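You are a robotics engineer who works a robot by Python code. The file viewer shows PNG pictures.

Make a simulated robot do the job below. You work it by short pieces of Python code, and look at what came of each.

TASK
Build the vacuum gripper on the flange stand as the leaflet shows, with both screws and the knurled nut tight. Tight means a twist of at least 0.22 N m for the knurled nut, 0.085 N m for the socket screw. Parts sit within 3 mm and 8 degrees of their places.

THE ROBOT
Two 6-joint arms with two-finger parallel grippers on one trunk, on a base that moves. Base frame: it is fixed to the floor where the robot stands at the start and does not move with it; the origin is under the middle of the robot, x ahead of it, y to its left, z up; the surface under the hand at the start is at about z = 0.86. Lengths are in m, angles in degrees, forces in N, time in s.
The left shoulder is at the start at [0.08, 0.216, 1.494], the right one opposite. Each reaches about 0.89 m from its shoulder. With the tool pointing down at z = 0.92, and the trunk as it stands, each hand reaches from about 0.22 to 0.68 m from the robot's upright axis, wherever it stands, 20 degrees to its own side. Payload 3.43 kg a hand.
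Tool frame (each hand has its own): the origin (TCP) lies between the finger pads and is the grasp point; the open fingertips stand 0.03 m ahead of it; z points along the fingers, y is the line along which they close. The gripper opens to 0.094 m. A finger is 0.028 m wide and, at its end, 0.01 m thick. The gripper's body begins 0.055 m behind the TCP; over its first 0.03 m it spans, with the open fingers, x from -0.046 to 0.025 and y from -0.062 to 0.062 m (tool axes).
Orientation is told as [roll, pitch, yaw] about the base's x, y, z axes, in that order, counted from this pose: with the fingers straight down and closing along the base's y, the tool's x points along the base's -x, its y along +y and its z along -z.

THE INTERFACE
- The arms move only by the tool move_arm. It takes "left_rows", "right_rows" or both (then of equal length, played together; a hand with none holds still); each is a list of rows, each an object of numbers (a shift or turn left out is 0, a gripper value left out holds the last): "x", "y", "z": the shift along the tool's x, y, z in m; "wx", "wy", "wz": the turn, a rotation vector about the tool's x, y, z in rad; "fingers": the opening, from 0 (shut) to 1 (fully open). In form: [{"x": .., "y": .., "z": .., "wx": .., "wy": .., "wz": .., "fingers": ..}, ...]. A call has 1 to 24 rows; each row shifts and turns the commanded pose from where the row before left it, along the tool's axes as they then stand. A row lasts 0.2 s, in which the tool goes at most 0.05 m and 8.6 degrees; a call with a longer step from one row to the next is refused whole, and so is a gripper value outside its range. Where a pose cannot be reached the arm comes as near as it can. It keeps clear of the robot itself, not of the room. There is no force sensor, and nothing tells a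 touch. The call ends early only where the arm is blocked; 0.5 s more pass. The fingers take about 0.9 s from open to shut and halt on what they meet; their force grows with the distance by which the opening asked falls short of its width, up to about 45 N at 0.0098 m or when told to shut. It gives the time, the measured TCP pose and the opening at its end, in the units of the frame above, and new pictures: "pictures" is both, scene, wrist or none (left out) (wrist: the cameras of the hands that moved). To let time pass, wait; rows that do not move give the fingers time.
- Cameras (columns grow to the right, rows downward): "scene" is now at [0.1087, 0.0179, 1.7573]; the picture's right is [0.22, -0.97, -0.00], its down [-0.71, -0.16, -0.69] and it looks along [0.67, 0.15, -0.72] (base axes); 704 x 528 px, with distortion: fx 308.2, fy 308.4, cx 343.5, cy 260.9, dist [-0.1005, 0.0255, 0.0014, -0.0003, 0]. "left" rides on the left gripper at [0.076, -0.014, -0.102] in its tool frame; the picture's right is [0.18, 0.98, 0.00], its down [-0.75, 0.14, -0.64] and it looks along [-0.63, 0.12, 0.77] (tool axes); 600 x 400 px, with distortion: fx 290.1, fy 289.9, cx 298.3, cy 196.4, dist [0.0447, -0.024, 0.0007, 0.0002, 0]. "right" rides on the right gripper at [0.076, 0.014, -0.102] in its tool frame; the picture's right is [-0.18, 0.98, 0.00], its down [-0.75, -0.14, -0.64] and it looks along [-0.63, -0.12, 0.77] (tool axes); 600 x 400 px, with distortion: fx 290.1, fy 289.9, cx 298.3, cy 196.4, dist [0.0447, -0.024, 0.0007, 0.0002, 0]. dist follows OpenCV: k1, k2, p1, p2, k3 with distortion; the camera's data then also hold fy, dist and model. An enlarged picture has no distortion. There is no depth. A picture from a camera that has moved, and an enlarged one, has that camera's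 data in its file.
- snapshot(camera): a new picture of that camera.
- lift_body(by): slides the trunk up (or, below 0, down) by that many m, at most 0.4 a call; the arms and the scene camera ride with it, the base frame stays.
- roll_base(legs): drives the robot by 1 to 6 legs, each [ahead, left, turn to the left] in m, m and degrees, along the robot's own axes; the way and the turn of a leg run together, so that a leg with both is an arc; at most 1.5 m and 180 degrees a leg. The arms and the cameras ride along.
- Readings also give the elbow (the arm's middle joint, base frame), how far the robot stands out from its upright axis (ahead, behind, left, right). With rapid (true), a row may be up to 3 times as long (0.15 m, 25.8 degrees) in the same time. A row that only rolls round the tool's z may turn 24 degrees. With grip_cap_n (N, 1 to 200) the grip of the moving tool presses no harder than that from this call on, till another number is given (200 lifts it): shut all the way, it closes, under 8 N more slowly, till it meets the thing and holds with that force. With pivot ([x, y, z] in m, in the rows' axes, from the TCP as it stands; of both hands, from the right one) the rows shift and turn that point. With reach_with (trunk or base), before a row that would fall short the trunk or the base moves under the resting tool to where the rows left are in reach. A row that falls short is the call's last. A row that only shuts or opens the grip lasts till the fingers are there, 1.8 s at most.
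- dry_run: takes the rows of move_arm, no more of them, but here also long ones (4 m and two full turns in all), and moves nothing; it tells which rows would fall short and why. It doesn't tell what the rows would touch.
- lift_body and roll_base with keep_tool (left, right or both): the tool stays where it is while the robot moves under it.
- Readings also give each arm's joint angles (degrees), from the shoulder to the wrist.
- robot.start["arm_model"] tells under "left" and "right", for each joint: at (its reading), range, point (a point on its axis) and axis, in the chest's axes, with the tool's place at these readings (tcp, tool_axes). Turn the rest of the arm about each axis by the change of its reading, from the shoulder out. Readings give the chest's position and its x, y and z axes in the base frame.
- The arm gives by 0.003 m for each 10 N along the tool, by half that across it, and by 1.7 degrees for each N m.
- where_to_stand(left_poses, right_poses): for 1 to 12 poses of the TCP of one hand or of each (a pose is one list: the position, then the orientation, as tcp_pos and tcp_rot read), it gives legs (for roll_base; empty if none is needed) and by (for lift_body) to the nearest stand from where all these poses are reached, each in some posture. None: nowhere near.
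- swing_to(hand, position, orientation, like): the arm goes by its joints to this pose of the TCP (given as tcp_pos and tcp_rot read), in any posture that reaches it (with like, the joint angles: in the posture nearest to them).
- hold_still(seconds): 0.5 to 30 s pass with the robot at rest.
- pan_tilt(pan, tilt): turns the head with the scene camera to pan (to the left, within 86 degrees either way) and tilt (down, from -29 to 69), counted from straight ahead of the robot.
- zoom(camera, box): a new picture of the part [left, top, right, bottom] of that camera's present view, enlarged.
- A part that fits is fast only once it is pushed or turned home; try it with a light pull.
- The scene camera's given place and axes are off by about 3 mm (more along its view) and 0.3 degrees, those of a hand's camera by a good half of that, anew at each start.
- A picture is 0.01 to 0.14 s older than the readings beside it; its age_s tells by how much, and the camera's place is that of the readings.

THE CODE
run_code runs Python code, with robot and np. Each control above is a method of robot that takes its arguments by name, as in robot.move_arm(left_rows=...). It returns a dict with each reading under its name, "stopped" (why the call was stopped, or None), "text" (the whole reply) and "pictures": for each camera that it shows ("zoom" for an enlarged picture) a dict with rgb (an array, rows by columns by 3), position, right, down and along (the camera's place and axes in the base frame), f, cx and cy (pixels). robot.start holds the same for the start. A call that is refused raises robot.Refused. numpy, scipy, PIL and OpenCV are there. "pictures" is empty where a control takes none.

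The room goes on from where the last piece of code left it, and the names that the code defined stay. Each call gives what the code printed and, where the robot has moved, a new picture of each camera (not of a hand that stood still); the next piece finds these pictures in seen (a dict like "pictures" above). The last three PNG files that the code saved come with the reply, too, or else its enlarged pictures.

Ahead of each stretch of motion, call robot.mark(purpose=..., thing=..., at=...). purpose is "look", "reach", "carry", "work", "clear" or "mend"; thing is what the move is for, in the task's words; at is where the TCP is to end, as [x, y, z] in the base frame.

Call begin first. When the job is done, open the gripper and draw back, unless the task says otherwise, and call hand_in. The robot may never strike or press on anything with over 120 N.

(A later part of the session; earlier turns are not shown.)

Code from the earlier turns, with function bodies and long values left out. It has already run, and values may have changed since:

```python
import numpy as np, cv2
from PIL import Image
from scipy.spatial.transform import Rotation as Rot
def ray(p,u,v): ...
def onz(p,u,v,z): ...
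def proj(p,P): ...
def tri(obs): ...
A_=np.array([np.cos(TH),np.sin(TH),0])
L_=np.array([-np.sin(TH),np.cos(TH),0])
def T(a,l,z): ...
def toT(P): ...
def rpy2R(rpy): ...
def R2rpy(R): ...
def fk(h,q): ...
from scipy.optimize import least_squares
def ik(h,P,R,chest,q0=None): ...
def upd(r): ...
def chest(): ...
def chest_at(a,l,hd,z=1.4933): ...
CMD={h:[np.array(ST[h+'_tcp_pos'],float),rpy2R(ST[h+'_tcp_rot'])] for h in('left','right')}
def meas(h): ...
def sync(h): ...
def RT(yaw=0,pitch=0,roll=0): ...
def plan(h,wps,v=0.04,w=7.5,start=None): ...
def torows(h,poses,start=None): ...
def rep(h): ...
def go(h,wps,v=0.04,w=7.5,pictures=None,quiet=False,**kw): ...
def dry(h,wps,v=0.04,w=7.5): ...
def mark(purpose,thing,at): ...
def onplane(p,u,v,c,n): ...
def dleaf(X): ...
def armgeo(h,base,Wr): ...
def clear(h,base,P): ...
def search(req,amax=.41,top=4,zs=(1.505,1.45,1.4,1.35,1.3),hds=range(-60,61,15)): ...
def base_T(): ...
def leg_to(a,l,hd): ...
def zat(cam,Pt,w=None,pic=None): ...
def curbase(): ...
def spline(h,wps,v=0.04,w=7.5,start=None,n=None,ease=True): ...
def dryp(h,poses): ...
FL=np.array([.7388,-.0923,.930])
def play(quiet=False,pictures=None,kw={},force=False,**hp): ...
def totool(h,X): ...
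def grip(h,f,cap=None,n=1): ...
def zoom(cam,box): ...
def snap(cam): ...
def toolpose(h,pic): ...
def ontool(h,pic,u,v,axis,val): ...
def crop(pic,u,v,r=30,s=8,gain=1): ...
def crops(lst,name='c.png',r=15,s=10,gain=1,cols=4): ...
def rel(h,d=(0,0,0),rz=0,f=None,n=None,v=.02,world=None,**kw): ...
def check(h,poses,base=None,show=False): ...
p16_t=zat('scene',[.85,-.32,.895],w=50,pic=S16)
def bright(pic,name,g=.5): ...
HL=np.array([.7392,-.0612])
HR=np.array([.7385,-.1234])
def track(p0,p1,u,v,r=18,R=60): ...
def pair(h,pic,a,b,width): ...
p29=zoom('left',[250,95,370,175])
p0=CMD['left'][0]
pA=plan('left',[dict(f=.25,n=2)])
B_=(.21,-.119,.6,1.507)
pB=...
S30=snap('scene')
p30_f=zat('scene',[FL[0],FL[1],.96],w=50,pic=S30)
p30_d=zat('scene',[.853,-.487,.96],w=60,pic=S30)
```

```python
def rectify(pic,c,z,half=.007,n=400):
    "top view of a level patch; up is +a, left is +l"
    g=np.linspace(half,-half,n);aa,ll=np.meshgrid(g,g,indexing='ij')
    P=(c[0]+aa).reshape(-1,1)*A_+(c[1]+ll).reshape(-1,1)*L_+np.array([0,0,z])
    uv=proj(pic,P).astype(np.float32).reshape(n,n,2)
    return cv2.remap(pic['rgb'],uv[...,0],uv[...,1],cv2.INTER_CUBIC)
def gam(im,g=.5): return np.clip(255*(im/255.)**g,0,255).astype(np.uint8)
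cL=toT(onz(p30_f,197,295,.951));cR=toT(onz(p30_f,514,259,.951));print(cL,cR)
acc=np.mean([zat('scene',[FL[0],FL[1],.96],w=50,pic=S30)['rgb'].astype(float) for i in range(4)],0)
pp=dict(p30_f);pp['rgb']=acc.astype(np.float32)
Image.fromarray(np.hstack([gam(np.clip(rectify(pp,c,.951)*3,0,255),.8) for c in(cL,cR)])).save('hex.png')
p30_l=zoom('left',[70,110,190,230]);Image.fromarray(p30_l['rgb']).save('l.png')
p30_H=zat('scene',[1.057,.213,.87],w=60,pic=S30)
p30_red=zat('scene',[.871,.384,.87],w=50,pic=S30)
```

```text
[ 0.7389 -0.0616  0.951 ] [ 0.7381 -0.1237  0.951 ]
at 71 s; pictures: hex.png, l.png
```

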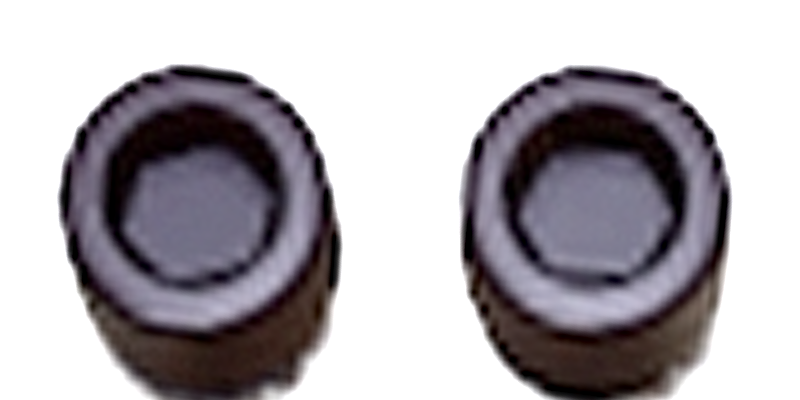

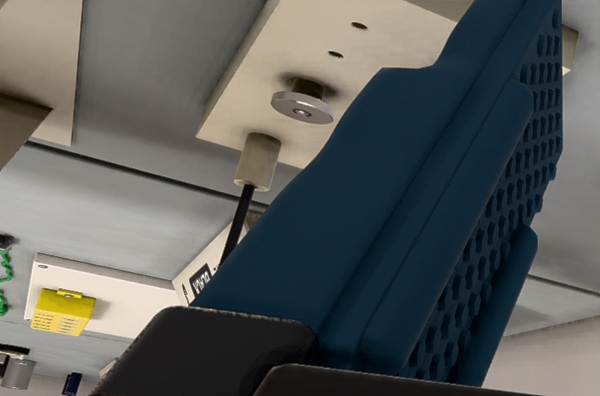

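```python
X,e=tri([(p30_d,285,371),(p30_l,251,184)]);print('holder top',toT(X),e,'base',toT(onz(p30_d,258,408,.88)))
X,e=tri([(p16_t,599,233),(p30_l,302,112)]);print('washer peg',toT(X),e)
print('handle',[ (z,toT(onz(p30_d,387,228,z))) for z in (.98,.99,1.0)])
lg=leg_to(.185,-.14,.6);print(lg)
mark('reach','hex key',T(.833,-.571,1.09))
r=upd(robot.roll_base(legs=[lg]));print(base_T());sync('left');sync('right');rep('left');rep('right')
S31=snap('scene');R31=snap('right');L31=snap('left')
p31_d=zat('scene',[.85,-.49,.96],w=60,pic=S31)
p31_r=zat('right',[.85,-.49,.96],w=200,pic=R31)
p31_l=zat('left',[FL[0],FL[1],.955],w=130,pic=L31)
```

```text
holder top [ 0.8506 -0.4857  0.9071] [0.0013, 0.0013] base [ 0.8509 -0.4863  0.88  ]
washer peg [ 0.8525 -0.3749  0.8932] [0.0013, 0.0013]
handle [(0.98, array([ 0.8532, -0.4911,  0.98  ])), (0.99, array([ 0.8484, -0.4864,  0.99  ])), (1.0, array([ 0.8437, -0.4817,  1.    ]))]
[-0.2051980555872904, -0.01868901025096338, 0.0]
[ 0.1891 -0.1399  0.9   ]
left t 73.0 T [0.6596 0.0364 1.0336] rot [0.3, -35.2, -45.3] gap 0.0939 err mm [0. 0. 0.] deg [0. 0. 0.] q [9.5, -2.0, 0.0, 109.0, 32.4, -91.8, -62.8] chest z 1.5081  
right t 73.0 T [ 0.8324 -0.5696  1.0914] rot [-0.1, -0.2, 12.7] gap 0.0466 err mm [0. 0. 0.] deg [0. 0. 0.] q [21.5, 45.0, 0.0, 55.0, -0.2, -99.9, -20.6] chest z 1.5081
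at 73 s; pictures: scene, right, left, 208_zoom.png, 209_zoom.png, 210_zoom.png
```

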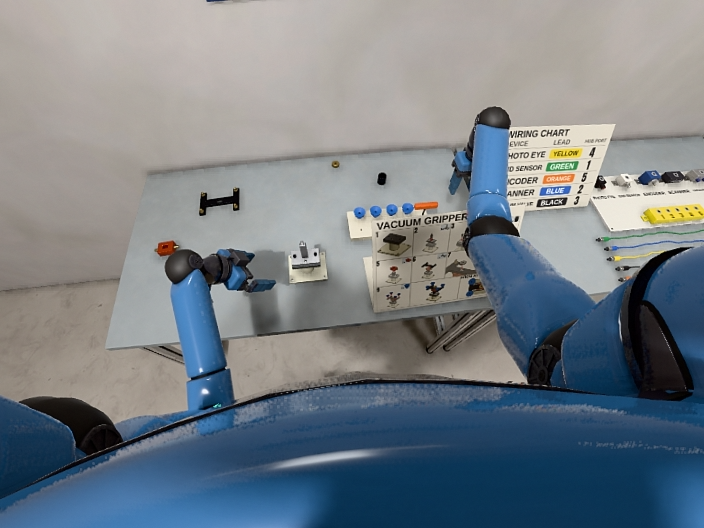

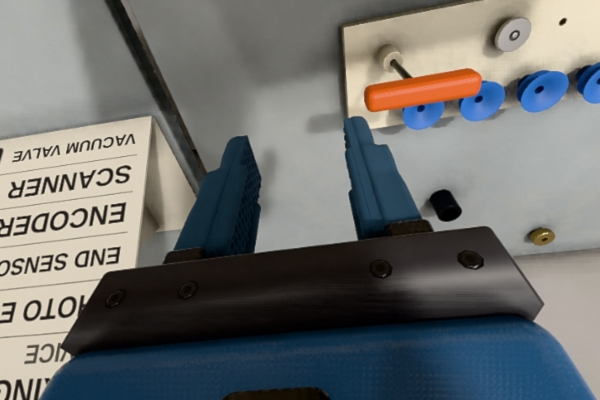

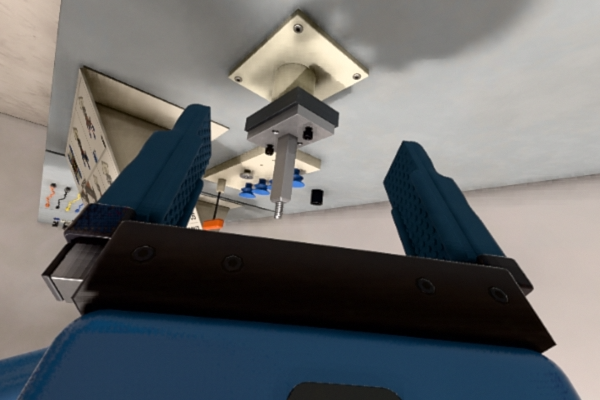

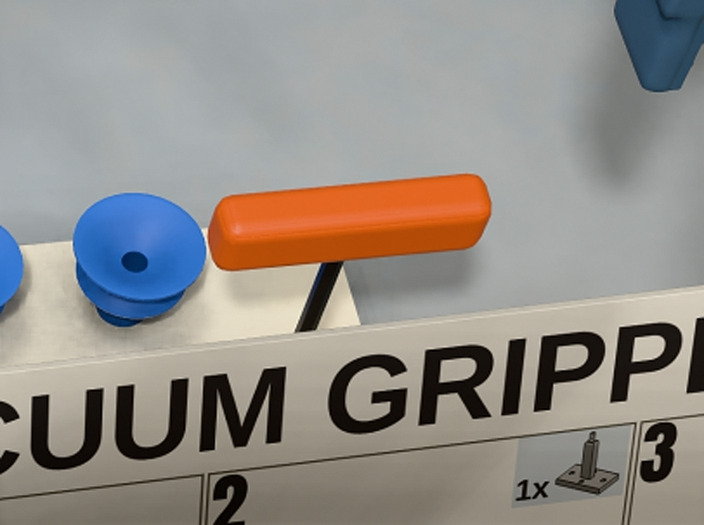

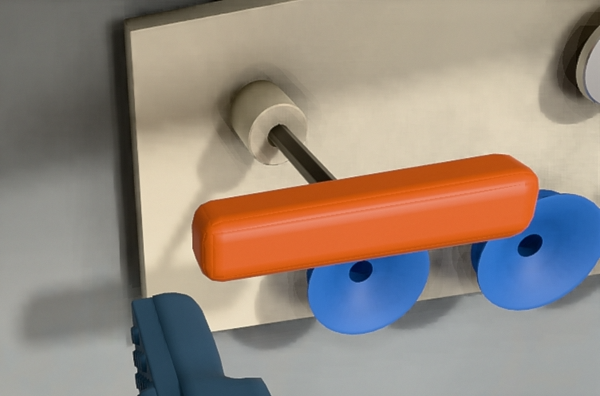

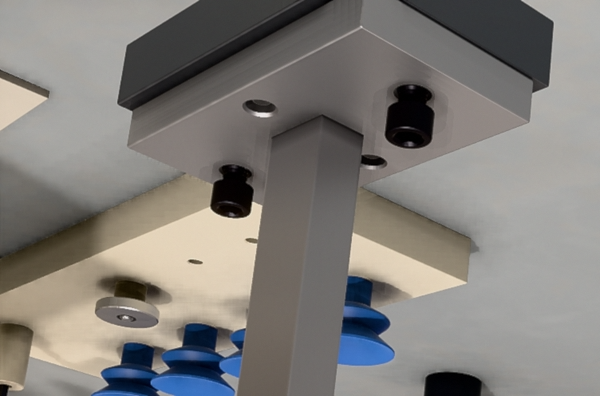

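```python
def orange(pic):
    im=pic['rgb'].astype(float);m=((im[...,0]>1.6*im[...,1])&(im[...,0]>2.0*im[...,2])&(im[...,0]>60)).astype(np.uint8)
    m=cv2.morphologyEx(m,cv2.MORPH_CLOSE,np.ones((7,7),np.uint8))
    cs=cv2.findContours(m,cv2.RETR_EXTERNAL,cv2.CHAIN_APPROX_NONE)[0];return max(cs,key=cv2.contourArea)[:,0].astype(float)
angs=np.radians(np.arange(0,360,10));DIRS=np.stack([np.cos(angs),np.sin(angs)],1)
def rbox_support(pic,c,Rm,hs,r):
    C=np.array([[i,j,k] for i in(-1,1) for j in(-1,1) for k in(-1,1)])*(np.array(hs)-r)@Rm.T+c
    uv=proj(pic,C);D=C-pic['position'];dep=D@pic['along']
    xy=(uv-[pic['cx'],pic['cy']])/pic['f']
    rr=r*pic['f']/dep[:,None]*np.sqrt(1+(xy@DIRS.T)**2)
    return (uv@DIRS.T+rr).max(0)
views=[p30_d,p31_d,p31_r];sup=[(orange(p)@DIRS.T).max(0)+.5 for p in views]
def res(x):
    Rm=Rot.from_euler('z',12.8+x[3],degrees=True).as_matrix()@Rot.from_euler('x',x[8],degrees=True).as_matrix()
    out=[]
    for i,(p,s) in enumerate(zip(views,sup)):
        c=T(*x[:3])+T(*x[9+3*i:12+3*i])
        out.append((rbox_support(p,c,Rm,x[4:7],x[7])-s))
    return np.r_[np.concatenate(out),x[9:]/.0005]
s=least_squares(res,np.r_[.85,-.487,.98,-1,.007,.038,.008,.003,0,np.zeros(9)],x_scale=np.r_[.001,.001,.001,1,.001,.001,.001,.001,1,np.ones(9)*.001]);print(s.x,np.std(s.fun))
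print('holder by right cam',toT(tri([(p30_d,285,371),(p31_r,277,137)])[0]),toT(onz(p31_r,277,137,.908)))
for n,(a,b) in dict(L=((197,295),(407,136)),R=((514,259),(231,208))).items(): print(n,toT(tri([(p30_f,*a),(p31_l,*b)])[0]))
```

```text
[ 0.8465 -0.4843  0.9861 -0.9723  0.0076  0.0377  0.0099  0.0046 -0.0497
 -0.0003 -0.0003 -0.      0.0003  0.0006 -0.0001  0.0001 -0.0003  0.0001] 0.3569467377003753
holder by right cam [ 0.8494 -0.4847  0.9088] [ 0.8505 -0.4843  0.908 ]
L [ 0.7404 -0.0609  0.9489]
R [ 0.74   -0.1232  0.9483]
at 73 s; pictures: none, as the robot has not moved
```

```python
KEY=np.array([.849,-.4845])
pr_=spline('right',[dict(p=T(.85,-.50,1.075),R=RT(60),f=.4),dict(p=T(*KEY,1.035),R=RT(89))],w=8.2)
check('right',pr_)
mark('reach','hex key',T(*KEY,1.003))
r=play(right=pr_)
p32=zoom('right',[180,0,420,200])
S32=snap('scene');p32_s=zat('scene',[.85,-.49,.99],w=60,pic=S32)
```

```text
right n 12 arm clear 0.072@11 hand clear 0.052@3 max j6 100@1 max r 0.653 ikerr 0.0000@9 j7 -102..-25
right t 75.8 T [ 0.8522 -0.4848  1.0342] rot [0.3, 0.3, 101.9] gap 0.0376 err mm [ 3.2 -0.3 -0.8] deg [-0.4  0.2  0.1] q [13.3, 43.4, 0.0, 47.8, -0.4, -91.4, -101.5] chest z 1.5066
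at 76 s; pictures: scene, right, 214_zoom.png, 216_zoom.png
```

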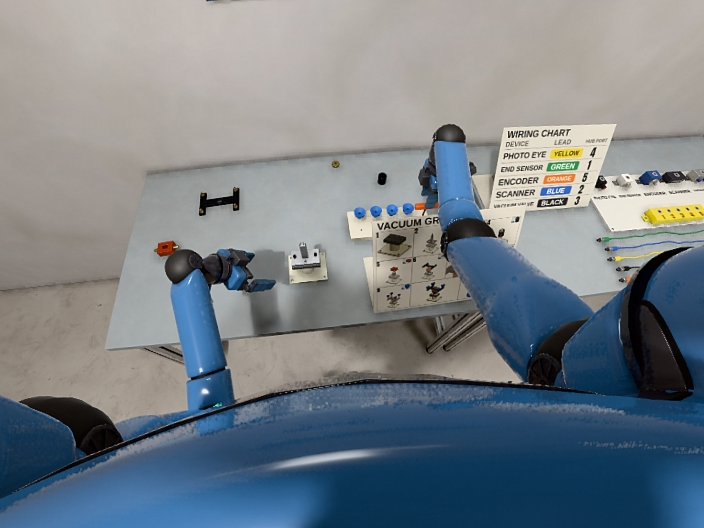

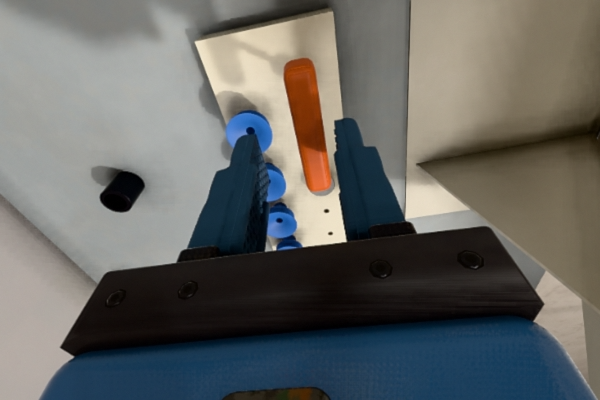

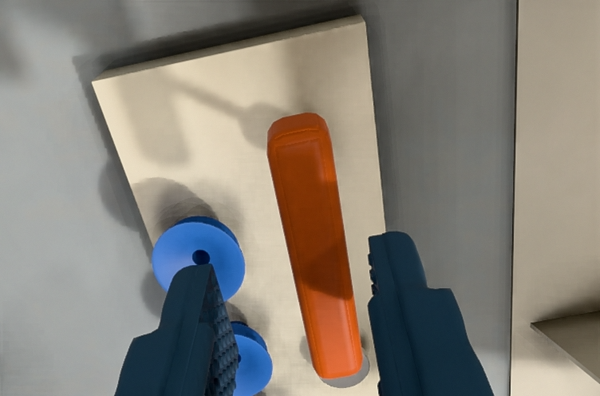

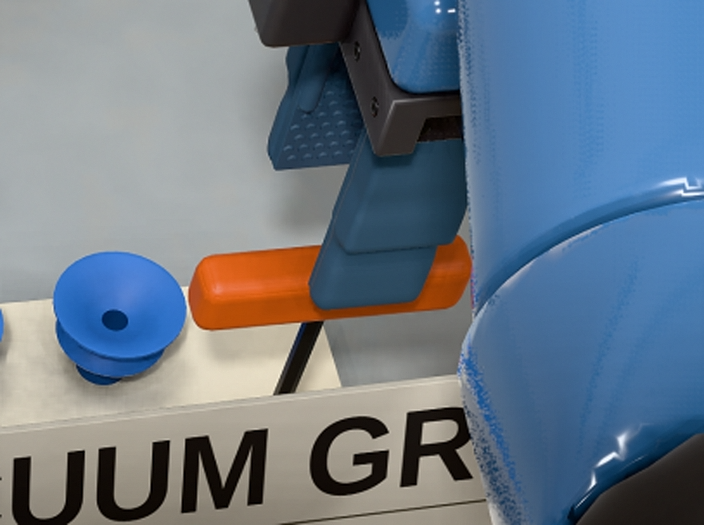

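```python
HS=np.array([.0376,.0075,.010])
def fit_handle(pic,z0,mask=None):
    P,R=toolpose('right',pic);sp=(orange(pic)@DIRS.T).max(0)+.5
    def res(x):
        Rm=R@Rot.from_euler('zy',x[3:5],degrees=True).as_matrix()
        e=rbox_support(pic,P+R@x[:3],Rm,HS,.0046)-sp
        return np.r_[e if mask is None else e[mask],x[4]/1.]
    s=least_squares(res,[0,0,z0,0,0],x_scale=[.001,.001,.001,1,1]);return s.x,np.std(s.fun),toT(P+R@s.x[:3]),toT(P)
print(fit_handle(p32,.048))
```

```text
(array([-0.0013,  0.0061,  0.0469, -0.1467,  0.7316]), np.float64(0.4277038891427057), array([ 0.8439, -0.4831,  0.9878]), array([ 0.8503, -0.4843,  1.0346]))
at 76 s; pictures: none, as the robot has not moved
```

```python
r=rel('right',(0,.002,.031),n=3,f=.3)
r=grip('right',0,cap=20)
p33=zoom('right',[180,20,420,240]);print(fit_handle(p33,.017))
KEYPOSE=[CMD['right'][0].copy(),CMD['right'][1].copy()];KEYMEAS=meas('right')
mark('carry','hex key',T(*HR,1.085))
r=rel('right',(0,0,-.05),n=3)
p34=zoom('right',[180,20,420,240]);print(fit_handle(p34,.017))
p34_l=zat('left',[.85,-.484,.95],w=100)
```

```text
right t 76.7 T [ 0.8474 -0.4854  1.003 ] rot [0.4, 0.3, 101.9] gap 0.0285 err mm [ 0.4 -0.9 -1. ] deg [-0.4  0.3  0.1] q [13.3, 43.9, 0.0, 41.1, -0.3, -85.2, -101.5] chest z 1.5066  
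right t 78.1 T [ 0.8477 -0.4852  1.002 ] rot [0.4, 0.2, 101.8] gap 0.0153 err mm [ 0.7 -0.7 -2. ] deg [-0.3  0.4 -0. ] q [13.3, 44.1, 0.0, 40.8, -0.4, -85.2, -101.5] chest z 1.5066  
(array([-0.0026, -0.002 ,  0.0191,  3.3353,  0.4703]), np.float64(3.5419327867574038), array([ 0.8504, -0.481 ,  0.9855]), array([ 0.8484, -0.4834,  1.0046]))
right t 79.2 T [ 0.8485 -0.4856  1.054 ] rot [0.4, 0.2, 101.8] gap 0.0153 err mm [ 1.5 -1.1  0. ] deg [-0.3  0.4 -0. ] q [13.3, 42.7, 0.0, 52.8, -0.3, -95.8, -101.5] chest z 1.5066  
(array([-0.0183, -0.0096,  0.0911,  5.0914, 26.3555]), np.float64(7.38544012025275), array([ 0.8572, -0.4661,  0.9637]), array([ 0.8479, -0.484 ,  1.0549]))
at 79 s; pictures: scene, right, 221_zoom.png, 224_zoom.png, 226_zoom.png
```

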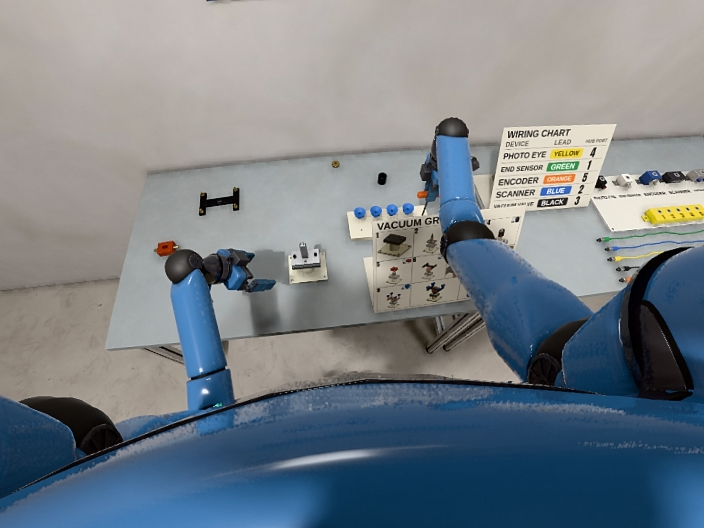

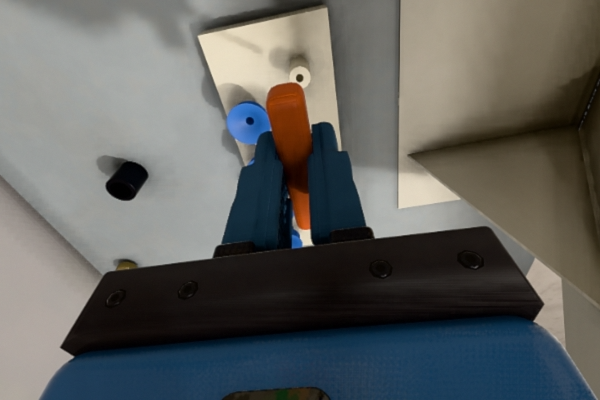

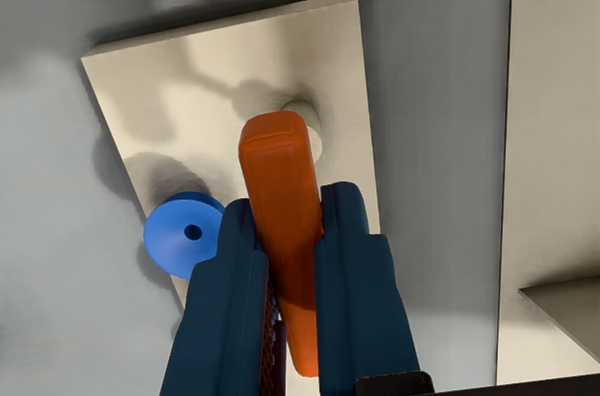

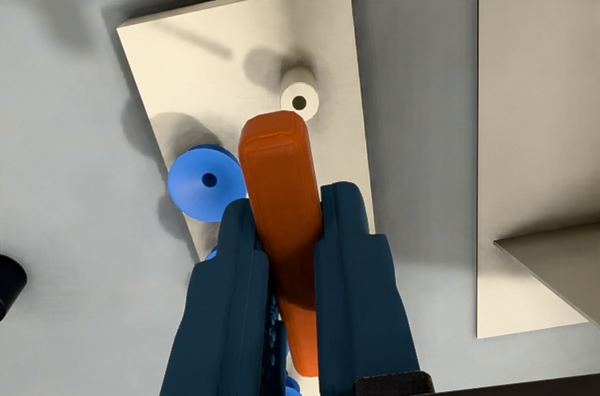

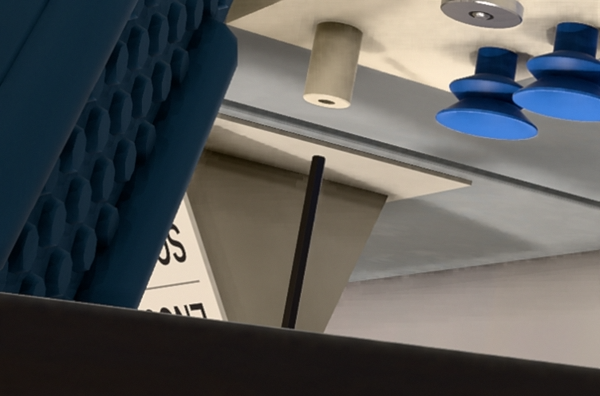

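```python
o,d=ray(p34_l,318,157);t=(np.array(T(.849,-.4846,0))-o)[:2]@d[:2]/(d[:2]@d[:2]);print('tip',toT(o+t*d));o,d=ray(p34_l,327,101);t=(np.array(T(.85,-.4846,0))-o)[:2]@d[:2]/(d[:2]@d[:2]);print('holder',toT(o+t*d))
pr_=spline('right',[dict(p=T(.87,-.40,1.085),R=RT(105)),dict(p=T(.86,-.23,1.10),R=RT(135)),dict(p=T(.785,-.145,1.095),R=RT(160)),dict(p=T(HR[0],HR[1],1.086),R=RT(175))])
check('right',pr_);print(np.array([toT(p[0]) for p in pr_[-5:]]))
r=play(right=pr_)
S35=snap('scene');L35=snap('left')
p35_s=zat('scene',[HR[0],HR[1]+.01,.965],w=50,pic=S35)
p35_l=zat('left',[HR[0],HR[1]+.01,.965],w=100,pic=L35)
```

```text
tip [ 0.8532 -0.4828  0.9329]
holder [ 0.853  -0.4833  0.9103]
right n 13 arm clear 0.084@0 hand clear 0.076@0 max j6 111@12 max r 0.640 ikerr 0.0000@9 j7 -149..-104
[[ 0.8227 -0.1754  1.0981]
 [ 0.7966 -0.1526  1.0961]
 [ 0.7728 -0.138   1.0934]
 [ 0.75   -0.1269  1.0887]
 [ 0.7385 -0.1234  1.086 ]]
right t 82.1 T [ 0.7395 -0.1226  1.0849] rot [0.3, -0.2, -172.2] gap 0.0153 err mm [ 1.   0.8 -1.1] deg [-0.3  0.2  0. ] q [-25.8, 30.0, 0.0, 80.7, -0.2, -111.0, -148.7] chest z 1.5066
at 82 s; pictures: scene, right, 232_zoom.png, 233_zoom.png
```

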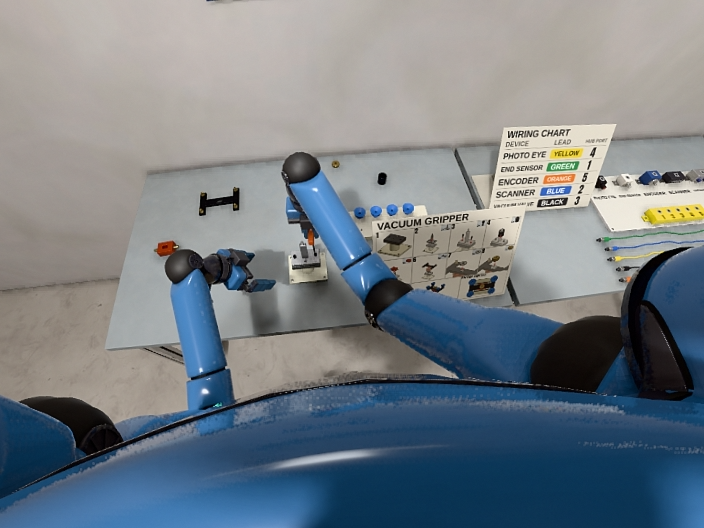

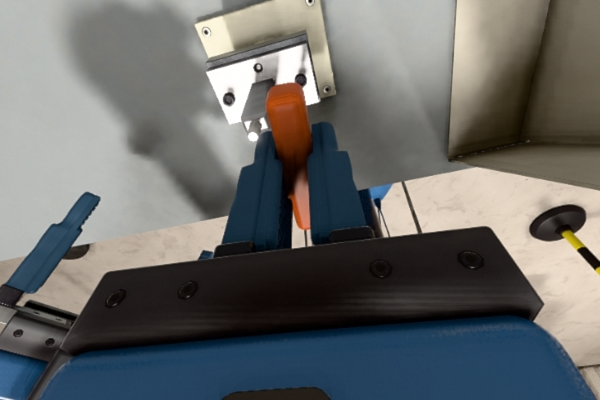

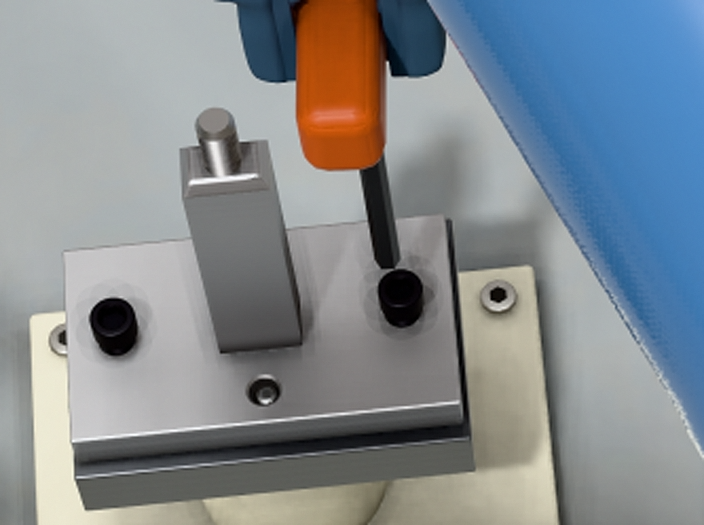

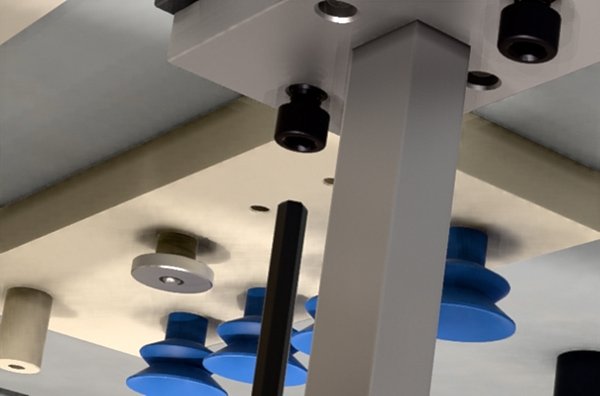

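```python
crops([(p35_s,387,260),(p35_s,401,288),(p35_l,292,207),(p35_l,300,141)],r=36,s=5,gain=2.2,cols=2)
tipX,e=tri([(p35_s,387,260),(p35_l,292,207)]);sX,e2=tri([(p35_s,401,288),(p35_l,300,141)]);print(toT(tipX),e,toT(sX),e2,toT(sX-tipX))
```

```text
[ 0.7399 -0.1205  0.9638] [0.0015, 0.0015] [ 0.7407 -0.1224  0.9498] [0.0016, 0.0016] [ 0.0008 -0.0019 -0.0139]
at 82 s; pictures: c.png
```

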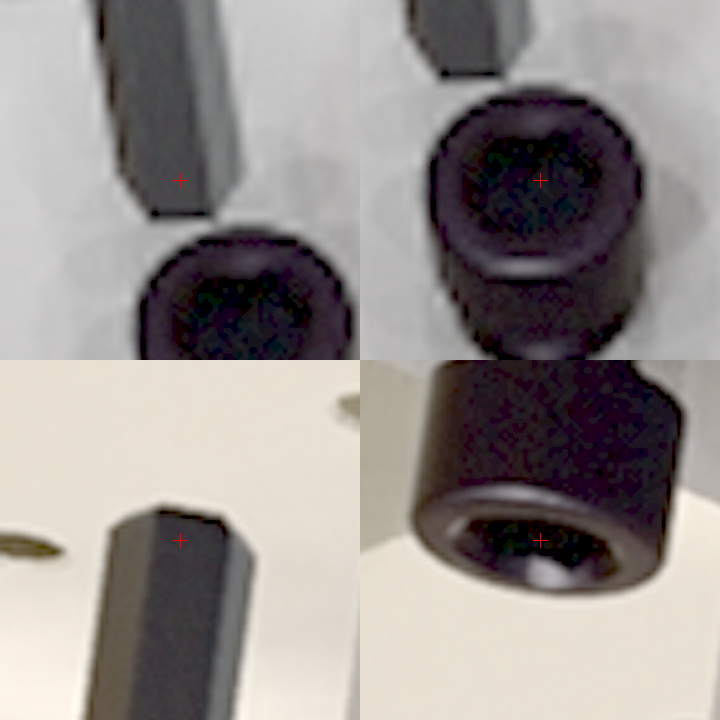

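```python
tipX,e=tri([(p35_s,387,258),(p35_l,292.4,207.5)]);sX,e2=tri([(p35_s,400,288.3),(p35_l,300,141)]);d=toT(sX-tipX);print(d)
mark('work','socket screw',T(*HR,1.067))
r=rel('right',world=(d[0],d[1],d[2]+.0035),rz=-6,n=2)
BOXS=None
def look(c,ws=50,wl=100):
    global BS,BL
    return zoom('scene',BS),zoom('left',BL)
def boxat(pic,Pt,w):
    u,v=proj(pic,T(*Pt));H,W=pic['rgb'].shape[:2];h=w*H/W;return [u-w/2,v-h/2,u+w/2,v+h/2]
BS=boxat(S35,[HR[0],HR[1]+.01,.965],50);BL=boxat(L35,[HR[0],HR[1]+.01,.965],100)
ps,pl=look(0)
crops([(ps,400,282),(pl,300,148)],r=50,s=5,gain=2.2)
```

```text
[ 0.0004 -0.0016 -0.0139]
right t 82.8 T [ 0.7395 -0.1246  1.0747] rot [0.3, -0.3, -166.5] gap 0.0153 err mm [ 0.6  0.4 -0.9] deg [-0.4  0.2 -0.3] q [-25.6, 29.6, 0.0, 79.5, -0.2, -109.5, -154.5] chest z 1.5066
at 83 s; pictures: scene, right, c.png
```

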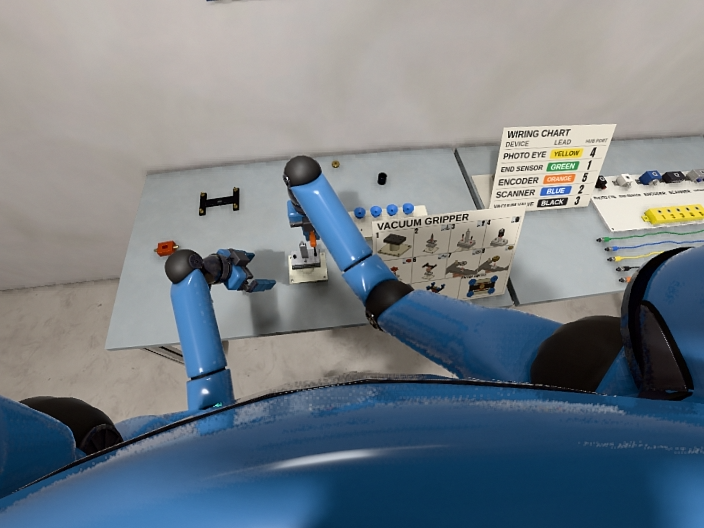

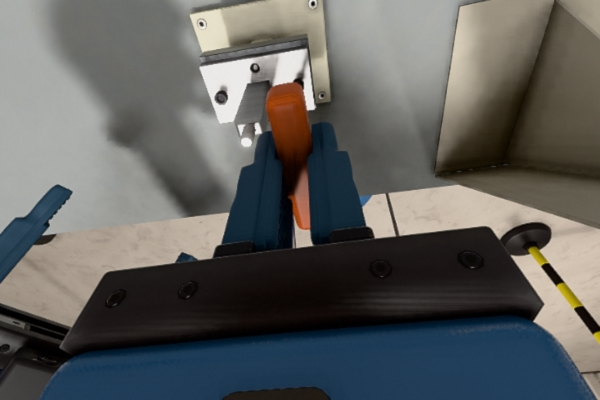

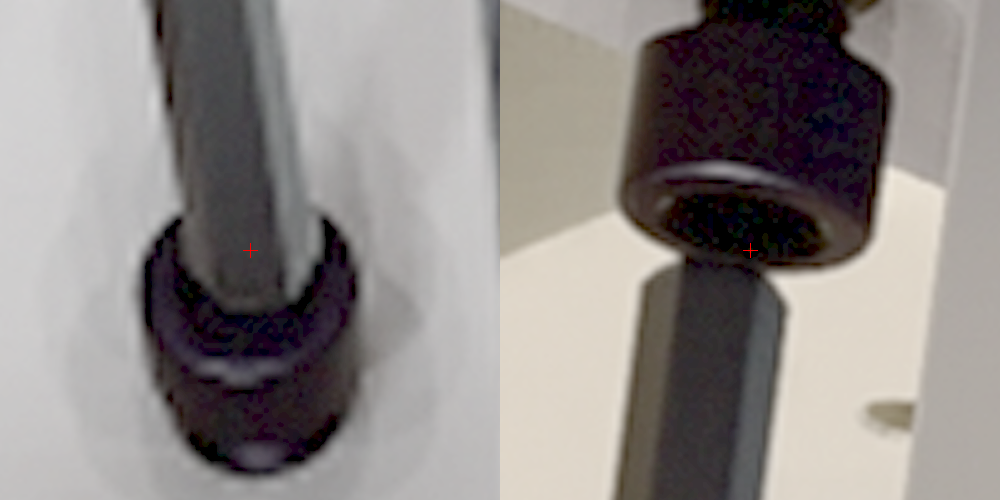

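```python
def off(ps,pl,ts,ss_,tl,sl):
    a=tri([(ps,*ts),(pl,*tl)])[0];b=tri([(ps,*ss_),(pl,*sl)])[0];return toT(b-a),toT(a),toT(b)
d,a,b=off(ps,pl,(401,284.8),(400,290),(293.4,157.6),(299,142));print(d,a,b)
p,R=CMD['right']
r=play(right=plan('right',[dict(p=p+T(d[0],d[1],-.001),n=1),dict(p=p+T(d[0],d[1],d[2]-.0045),n=3)]))
ps,pl=look(0)
crops([(ps,400,282),(pl,300,148)],r=50,s=5,gain=2.2)
p36=zoom('right',[180,20,420,240]);print(track(p34,p36,272,125))
```

```text
[ 0.0005  0.0004 -0.0032] [ 0.7398 -0.1226  0.9531] [ 0.7404 -0.1222  0.9499]
right t 83.8 T [ 0.7406 -0.1248  1.0679] rot [0.0, -0.5, -166.5] gap 0.0153 err mm [ 1.1 -0.1 -0. ] deg [-0.1  0.5 -0.3] q [-25.3, 29.5, 0.0, 78.6, 0.2, -108.5, -154.5] chest z 1.5067  
(np.float64(272.66882690787315), np.float64(124.88279809057713), 0.9814299941062927)
at 84 s; pictures: scene, right, c.png
```

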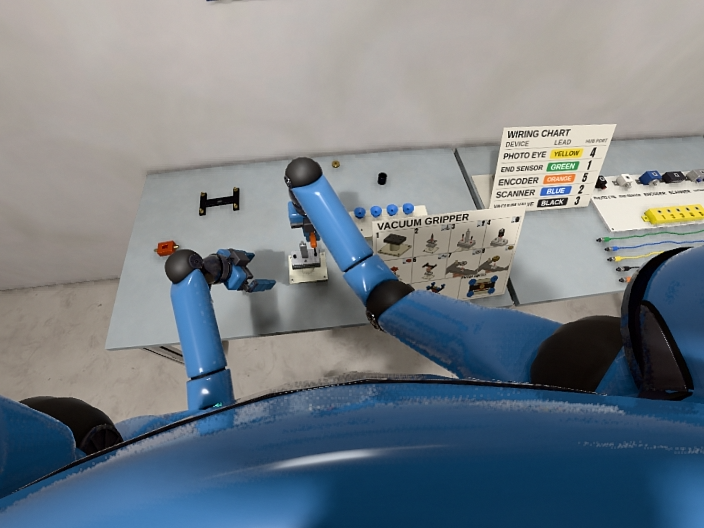

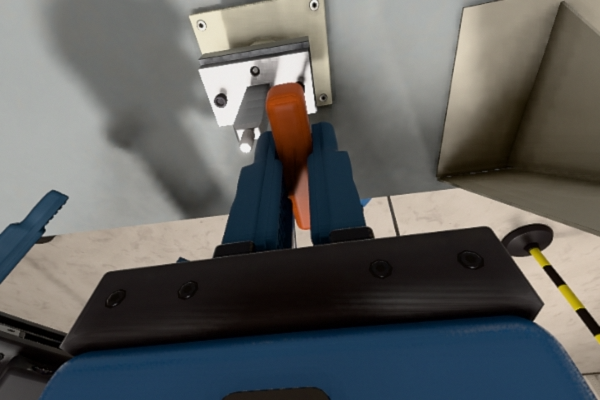

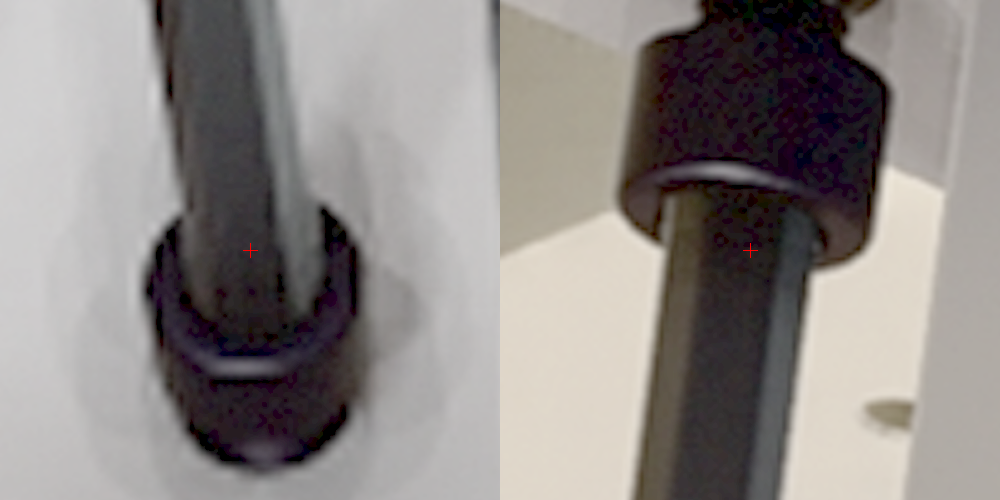

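```python
p36b=zoom('right',[190,20,350,127]);Image.fromarray(p36b['rgb']).save('r.png')
print('holder in tool',ontool('right',p34,299,103,2,1.0545-.908), 'handle end',ontool('right',p34,272,140,2,.008))
```

```text
holder in tool [-0.0028  0.0002  0.1465] handle end [0.0346 0.0009 0.008 ]
at 84 s; pictures: r.png
```

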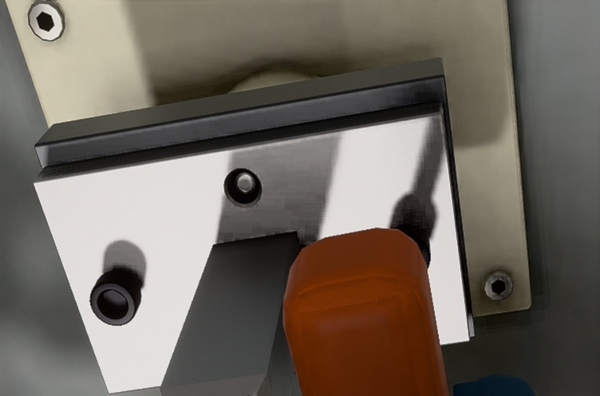

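```python
for zt in (.126,.128,.130):
    a=ontool('right',p36b,33,183,2,zt);b=ontool('right',p36b,442,111,2,zt);c=ontool('right',p36b,243,187,2,zt);c2=ontool('right',p36b,470,341,2,zt)
    u=(b-a)/np.linalg.norm(b-a);n=np.array([-u[1],u[0],0])
    print(zt,np.linalg.norm(b-a),np.linalg.norm(c2-b),'pin',c,'hole R',c+.0311*u+.016*n,'via corners',(b+c2)/2-.0109*u,'screw L',ontool('right',p36b,112,305,2,zt-.0105))
```

```text
0.126 0.08277021404002062 0.04711159112334541 pin [ 0.0149 -0.0305  0.126 ] hole R [-0.0019  0.0001  0.126 ] via corners [-0.002  -0.0006  0.126 ] screw L [ 0.0002 -0.0614  0.1155]
0.128 0.0834962685491436 0.04752485069460284 pin [ 0.0143 -0.0309  0.128 ] hole R [-0.0025 -0.0003  0.128 ] via corners [-0.0026 -0.0007  0.128 ] screw L [-0.0005 -0.0621  0.1175]
0.13 0.08422232305826662 0.04793811026586025 pin [ 0.0138 -0.0313  0.13  ] hole R [-0.003  -0.0006  0.13  ] via corners [-0.0033 -0.0007  0.13  ] screw L [-0.0012 -0.0628  0.1195]
at 84 s; pictures: none, as the robot has not moved
```

```python
PIV=np.array([-.001,-.0013,.121])
def roll(h,deg,piv,step=20,dz=0,cap=None,quiet=False):
    n=int(np.ceil(abs(deg)/step-1e-9));assert n<=24
    rows=[dict(wz=float(np.radians(deg/n))) for i in range(n)]
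    kw=dict(pivot=[float(piv[0]),float(piv[1]),0.])
    if dz:
        for x in rows: x['z']=float(dz/n)
        if abs(deg/n)>8.5: kw['rapid']=True
    if cap: kw['grip_cap_n']=cap
    r=upd(robot.move_arm(**{h+'_rows':rows},**kw))
    p,R=CMD[h];R1=R@Rot.from_euler('z',deg,degrees=True).as_matrix();pv=np.array([piv[0],piv[1],0])
    CMD[h]=[p+R@pv-R1@pv+R[:,2]*dz,R1]
    for ln in r['text'].split('\n'):
        if 'short' in ln or 'block' in ln: print('!!',ln)
    if not quiet: rep(h)
    return r
ps0,pl0=ps,pl
r=roll('right',160,PIV)
ps,pl=look(0)
crops([(ps,400,282),(pl,300,130)],r=60,s=4,gain=2.2)
print(track(pl0,pl,279,110,r=10,R=30),track(pl0,pl,336,12,r=12,R=30))
```

```text
right t 85.9 T [ 0.7377 -0.1228  1.0681] rot [-0.3, 0.2, 33.8] gap 0.0153 err mm [ 0.7 -0.3  0.2] deg [-0.4 -0.   0. ] q [-25.8, 29.3, 0.0, 79.0, -0.3, -108.5, 5.5] chest z 1.5066  
(np.float64(280.9275486394763), np.float64(107.37787479162216), 0.9923129677772522) (np.float64(338.2947660088539), np.float64(11.580392092466354), 0.9743844270706177)
at 86 s; pictures: scene, right, c.png
```

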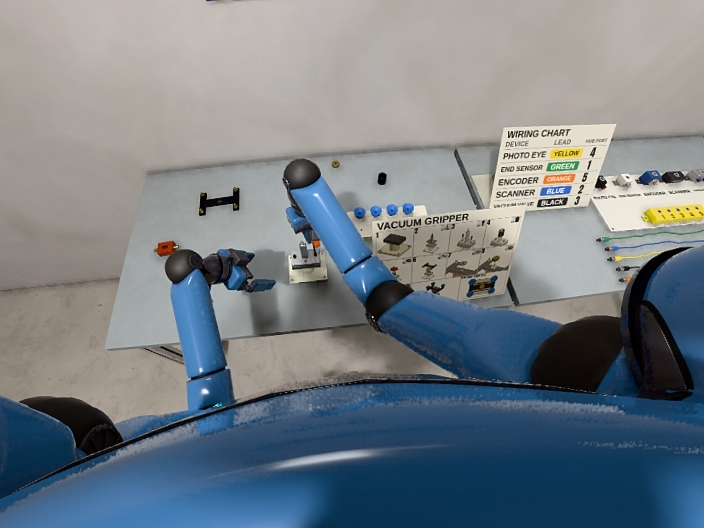

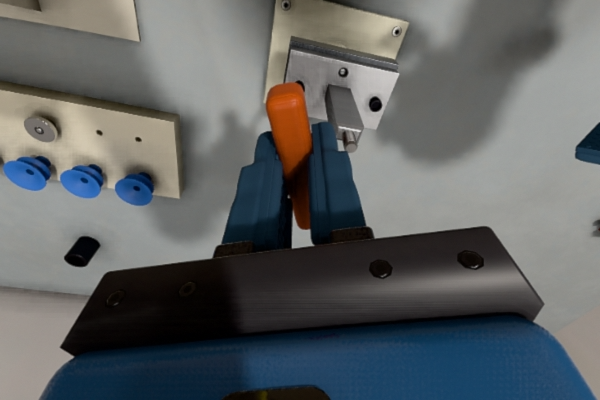

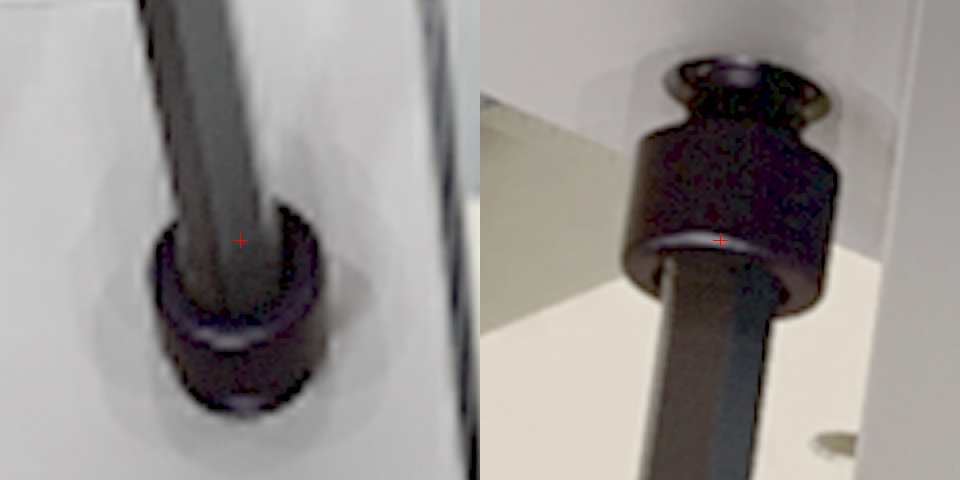

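```python
def headz(pl):
    a=track(pl0,pl,279,110,r=10,R=35);b=track(pl0,pl,336,12,r=12,R=30);return ((a[1]-110)-(b[1]-12))/4.9,round(a[2],2)
r=roll('right',160,PIV,dz=.0008)
ps,pl=look(0);print('head',headz(pl));psA,plA=ps,pl
r=rel('right',(0,0,-.007),n=1)
psB,plB=look(0)
r=roll('right',-300,PIV,step=23.5)
ps,pl=look(0)
crops([(psA,400,285),(psB,400,285),(ps,400,285),(plA,300,140),(plB,300,140),(pl,300,140)],r=40,s=5,gain=2.2,cols=3)
```

```text
right t 87.9 T [ 0.7403 -0.1232  1.0697] rot [0.1, -0.6, -126.5] gap 0.0153 err mm [0.3 0.5 2.6] deg [-0.5  0.3 -0.3] q [-25.6, 29.8, 0.0, 78.0, -0.1, -108.4, 165.5] chest z 1.5068  
head (np.float64(-0.818502054530747), 0.99)
right t 88.7 T [ 0.7406 -0.1233  1.0742] rot [0.2, -0.1, -126.2] gap 0.0153 err mm [0.6 0.3 0.1] deg [-0.2 -0.1  0. ] q [-25.6, 29.8, 0.0, 79.0, -0.3, -108.9, 165.2] chest z 1.5073  
right t 91.8 T [ 0.7414 -0.1229  1.0735] rot [0.3, -0.1, 173.7] gap 0.0153 err mm [ 2.5  2.  -0.6] deg [-0.3  0.1 -0.1] q [-25.5, 29.7, 0.0, 79.2, -0.1, -109.1, -134.7] chest z 1.5073
at 92 s; pictures: scene, right, c.png
```

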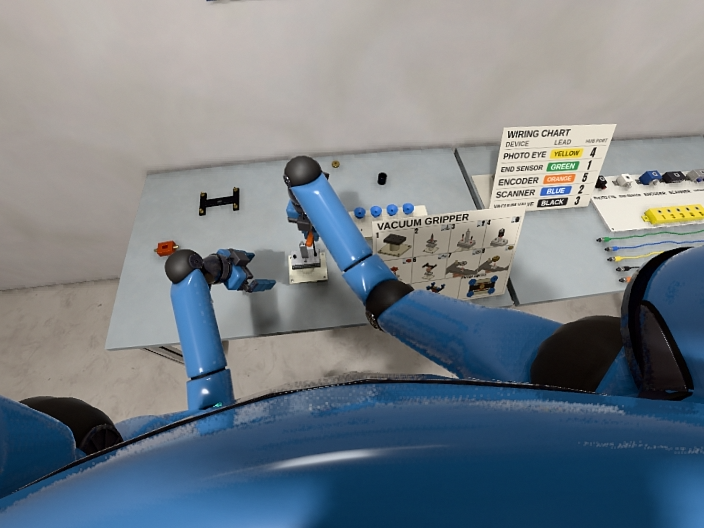

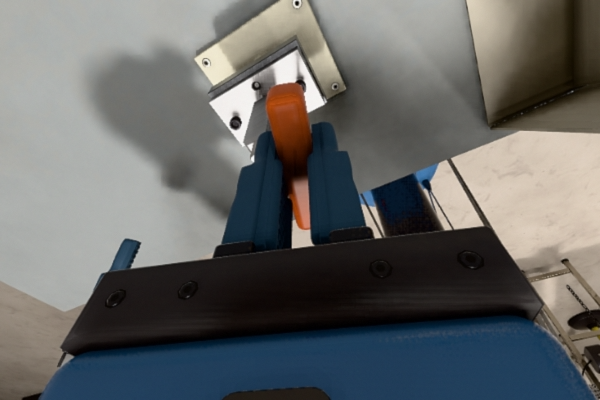

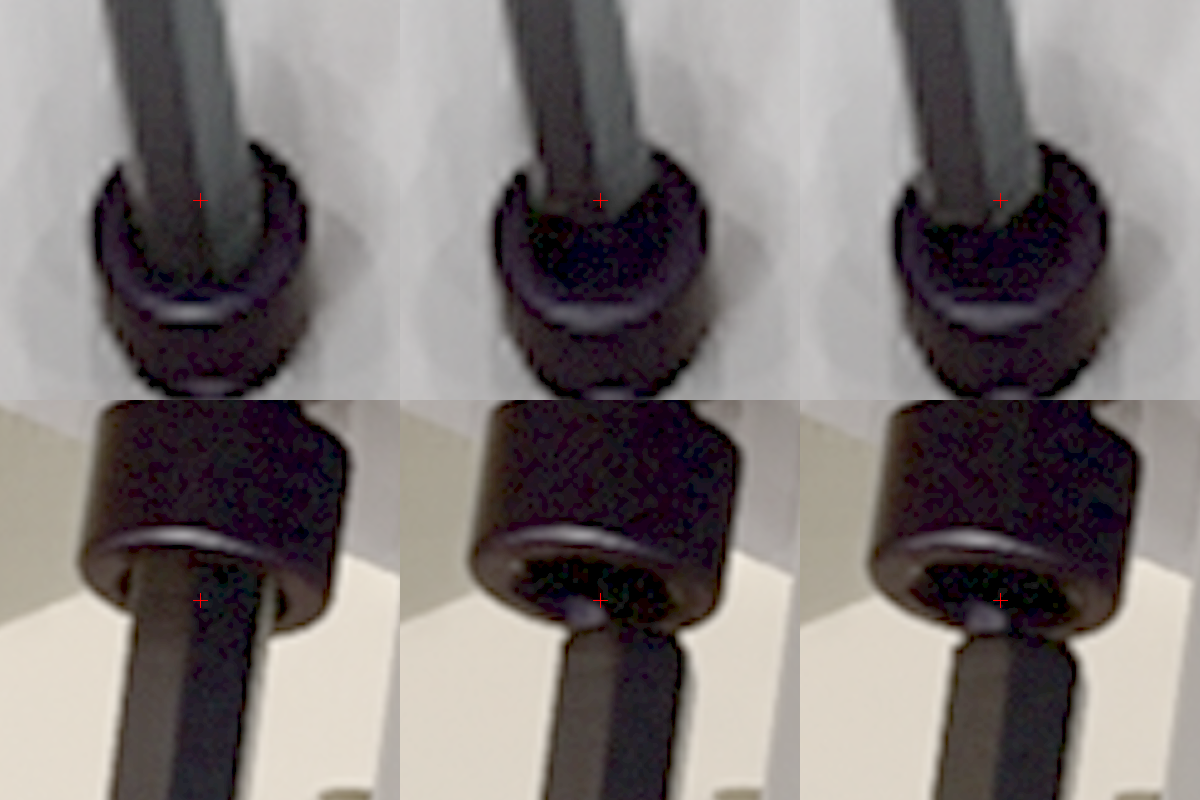

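```python
from scipy.ndimage import gaussian_filter1d
def shaft_u(pic,u0,v0,slope,half=6,w=27):
    g=pic['rgb'].astype(float).mean(2);us=[]
    for v in range(int(v0)-half,int(v0)+half+1):
        uc=u0+slope*(v-v0);i0=int(uc-w);row=gaussian_filter1d(g[v,i0:i0+2*w+1],.8);d=np.diff(row)
        i=d.argmin();j=i+15+d[i+15:i+38].argmax()
        def sub(k): 
            return k+.5*(d[k-1]-d[k+1])/(d[k-1]-2*d[k]+d[k+1]) if 0<k<len(d)-1 else k
        us.append(i0+(sub(i)+sub(j))/2+.5-slope*(v-v0))
    return np.median(us),np.std(us)
def setref(ps,pl,sock_s,sock_l,bg_s,bg_l):
    global REF
    REF=[]
    X=tri([(ps,*sock_s),(pl,*sock_l)])[0]
    for pic,sk,bg,hh in((ps,sock_s,bg_s,.014),(pl,sock_l,bg_l,.008)):
        u0=proj(pic,X);u1=proj(pic,X+[0,0,hh]);sl=(u1[0]-u0[0])/(u1[1]-u0[1]);tgt=np.array(sk)+u1-u0
        J=[]
        for e in(A_,L_):
            dd=(proj(pic,X+[0,0,hh]+.001*e)-u1)/.001;J.append(dd[0]-sl*dd[1])
        REF.append(dict(pic=pic,tgt=tgt,sl=sl,J=J,bg=bg))
def keyoff(ps,pl,show=True):
    e=[];info=[]
    for R_,pic in zip(REF,(ps,pl)):
        b=track(R_['pic'],pic,*R_['bg'],r=14,R=30);t=R_['tgt']+np.array(b[:2])-R_['bg']
        u,sd=shaft_u(pic,t[0],t[1],R_['sl']);e.append(u-t[0]);info.append((round(u-t[0],1),round(sd,2),round(b[2],2)))
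    d=-np.linalg.solve(np.array([R_['J'] for R_ in REF]),e)
    if show: print('move by mm',np.round(d*1000,2),info)
    return d
setref(ps,pl,(400.2,292),(299,138.4),(264,392),(338,11))
for a,b in((ps0,pl0),(psA,plA),(psB,plB),(ps,pl)): keyoff(a,b)
```

```text
move by mm [-0.16  0.1 ] [(np.float64(0.5), np.float64(1.11), 0.98), (np.float64(0.5), np.float64(0.05), 0.97)]
move by mm [ 0.21 -0.05] [(np.float64(-0.3), np.float64(0.06), 0.98), (np.float64(-0.8), np.float64(0.19), 0.98)]
move by mm [-1.72 -0.13] [(np.float64(-0.2), np.float64(0.08), 1.0), (np.float64(8.5), np.float64(0.11), 0.99)]
move by mm [-1.11 -0.6 ] [(np.float64(-2.6), np.float64(0.12), 1.0), (np.float64(7.0), np.float64(0.13), 1.0)]
at 92 s; pictures: none, as the robot has not moved
```

```python
def handle_shift():
    p=zoom('right',[180,20,420,240]);t=track(p34,p,272,125,r=22,R=50);return round(t[0]-272,1),round(t[1]-125,1),round(t[2],2)
def enter(d,down):
    p,R=CMD['right']
    return play(right=plan('right',[dict(p=p+T(d[0],d[1],-.0005),n=1),dict(p=p+T(d[0],d[1],-down),n=2)]))
d=keyoff(ps,pl);r=enter(d,.007)
ps,pl=look(0);e=keyoff(ps,pl);print(handle_shift())
crops([(ps,400,285),(pl,300,130)],r=60,s=4,gain=2.2)
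```

```text
move by mm [-1.11 -0.6 ] [(np.float64(-2.6), np.float64(0.12), 1.0), (np.float64(7.0), np.float64(0.13), 1.0)]
right t 92.6 T [ 0.7392 -0.1243  1.0686] rot [-0.1, -0.3, 173.6] gap 0.0153 err mm [1.4 1.2 1.5] deg [ 0.1  0.3 -0.2] q [-25.3, 29.2, 0.0, 79.0, 0.2, -108.4, -134.7] chest z 1.5073  
move by mm [0.07 0.16] [(np.float64(0.7), np.float64(0.06), 0.98), (np.float64(-0.8), np.float64(0.16), 1.0)]
(np.float64(-0.5), np.float64(0.3), 0.84)
at 93 s; pictures: scene, right, c.png
```

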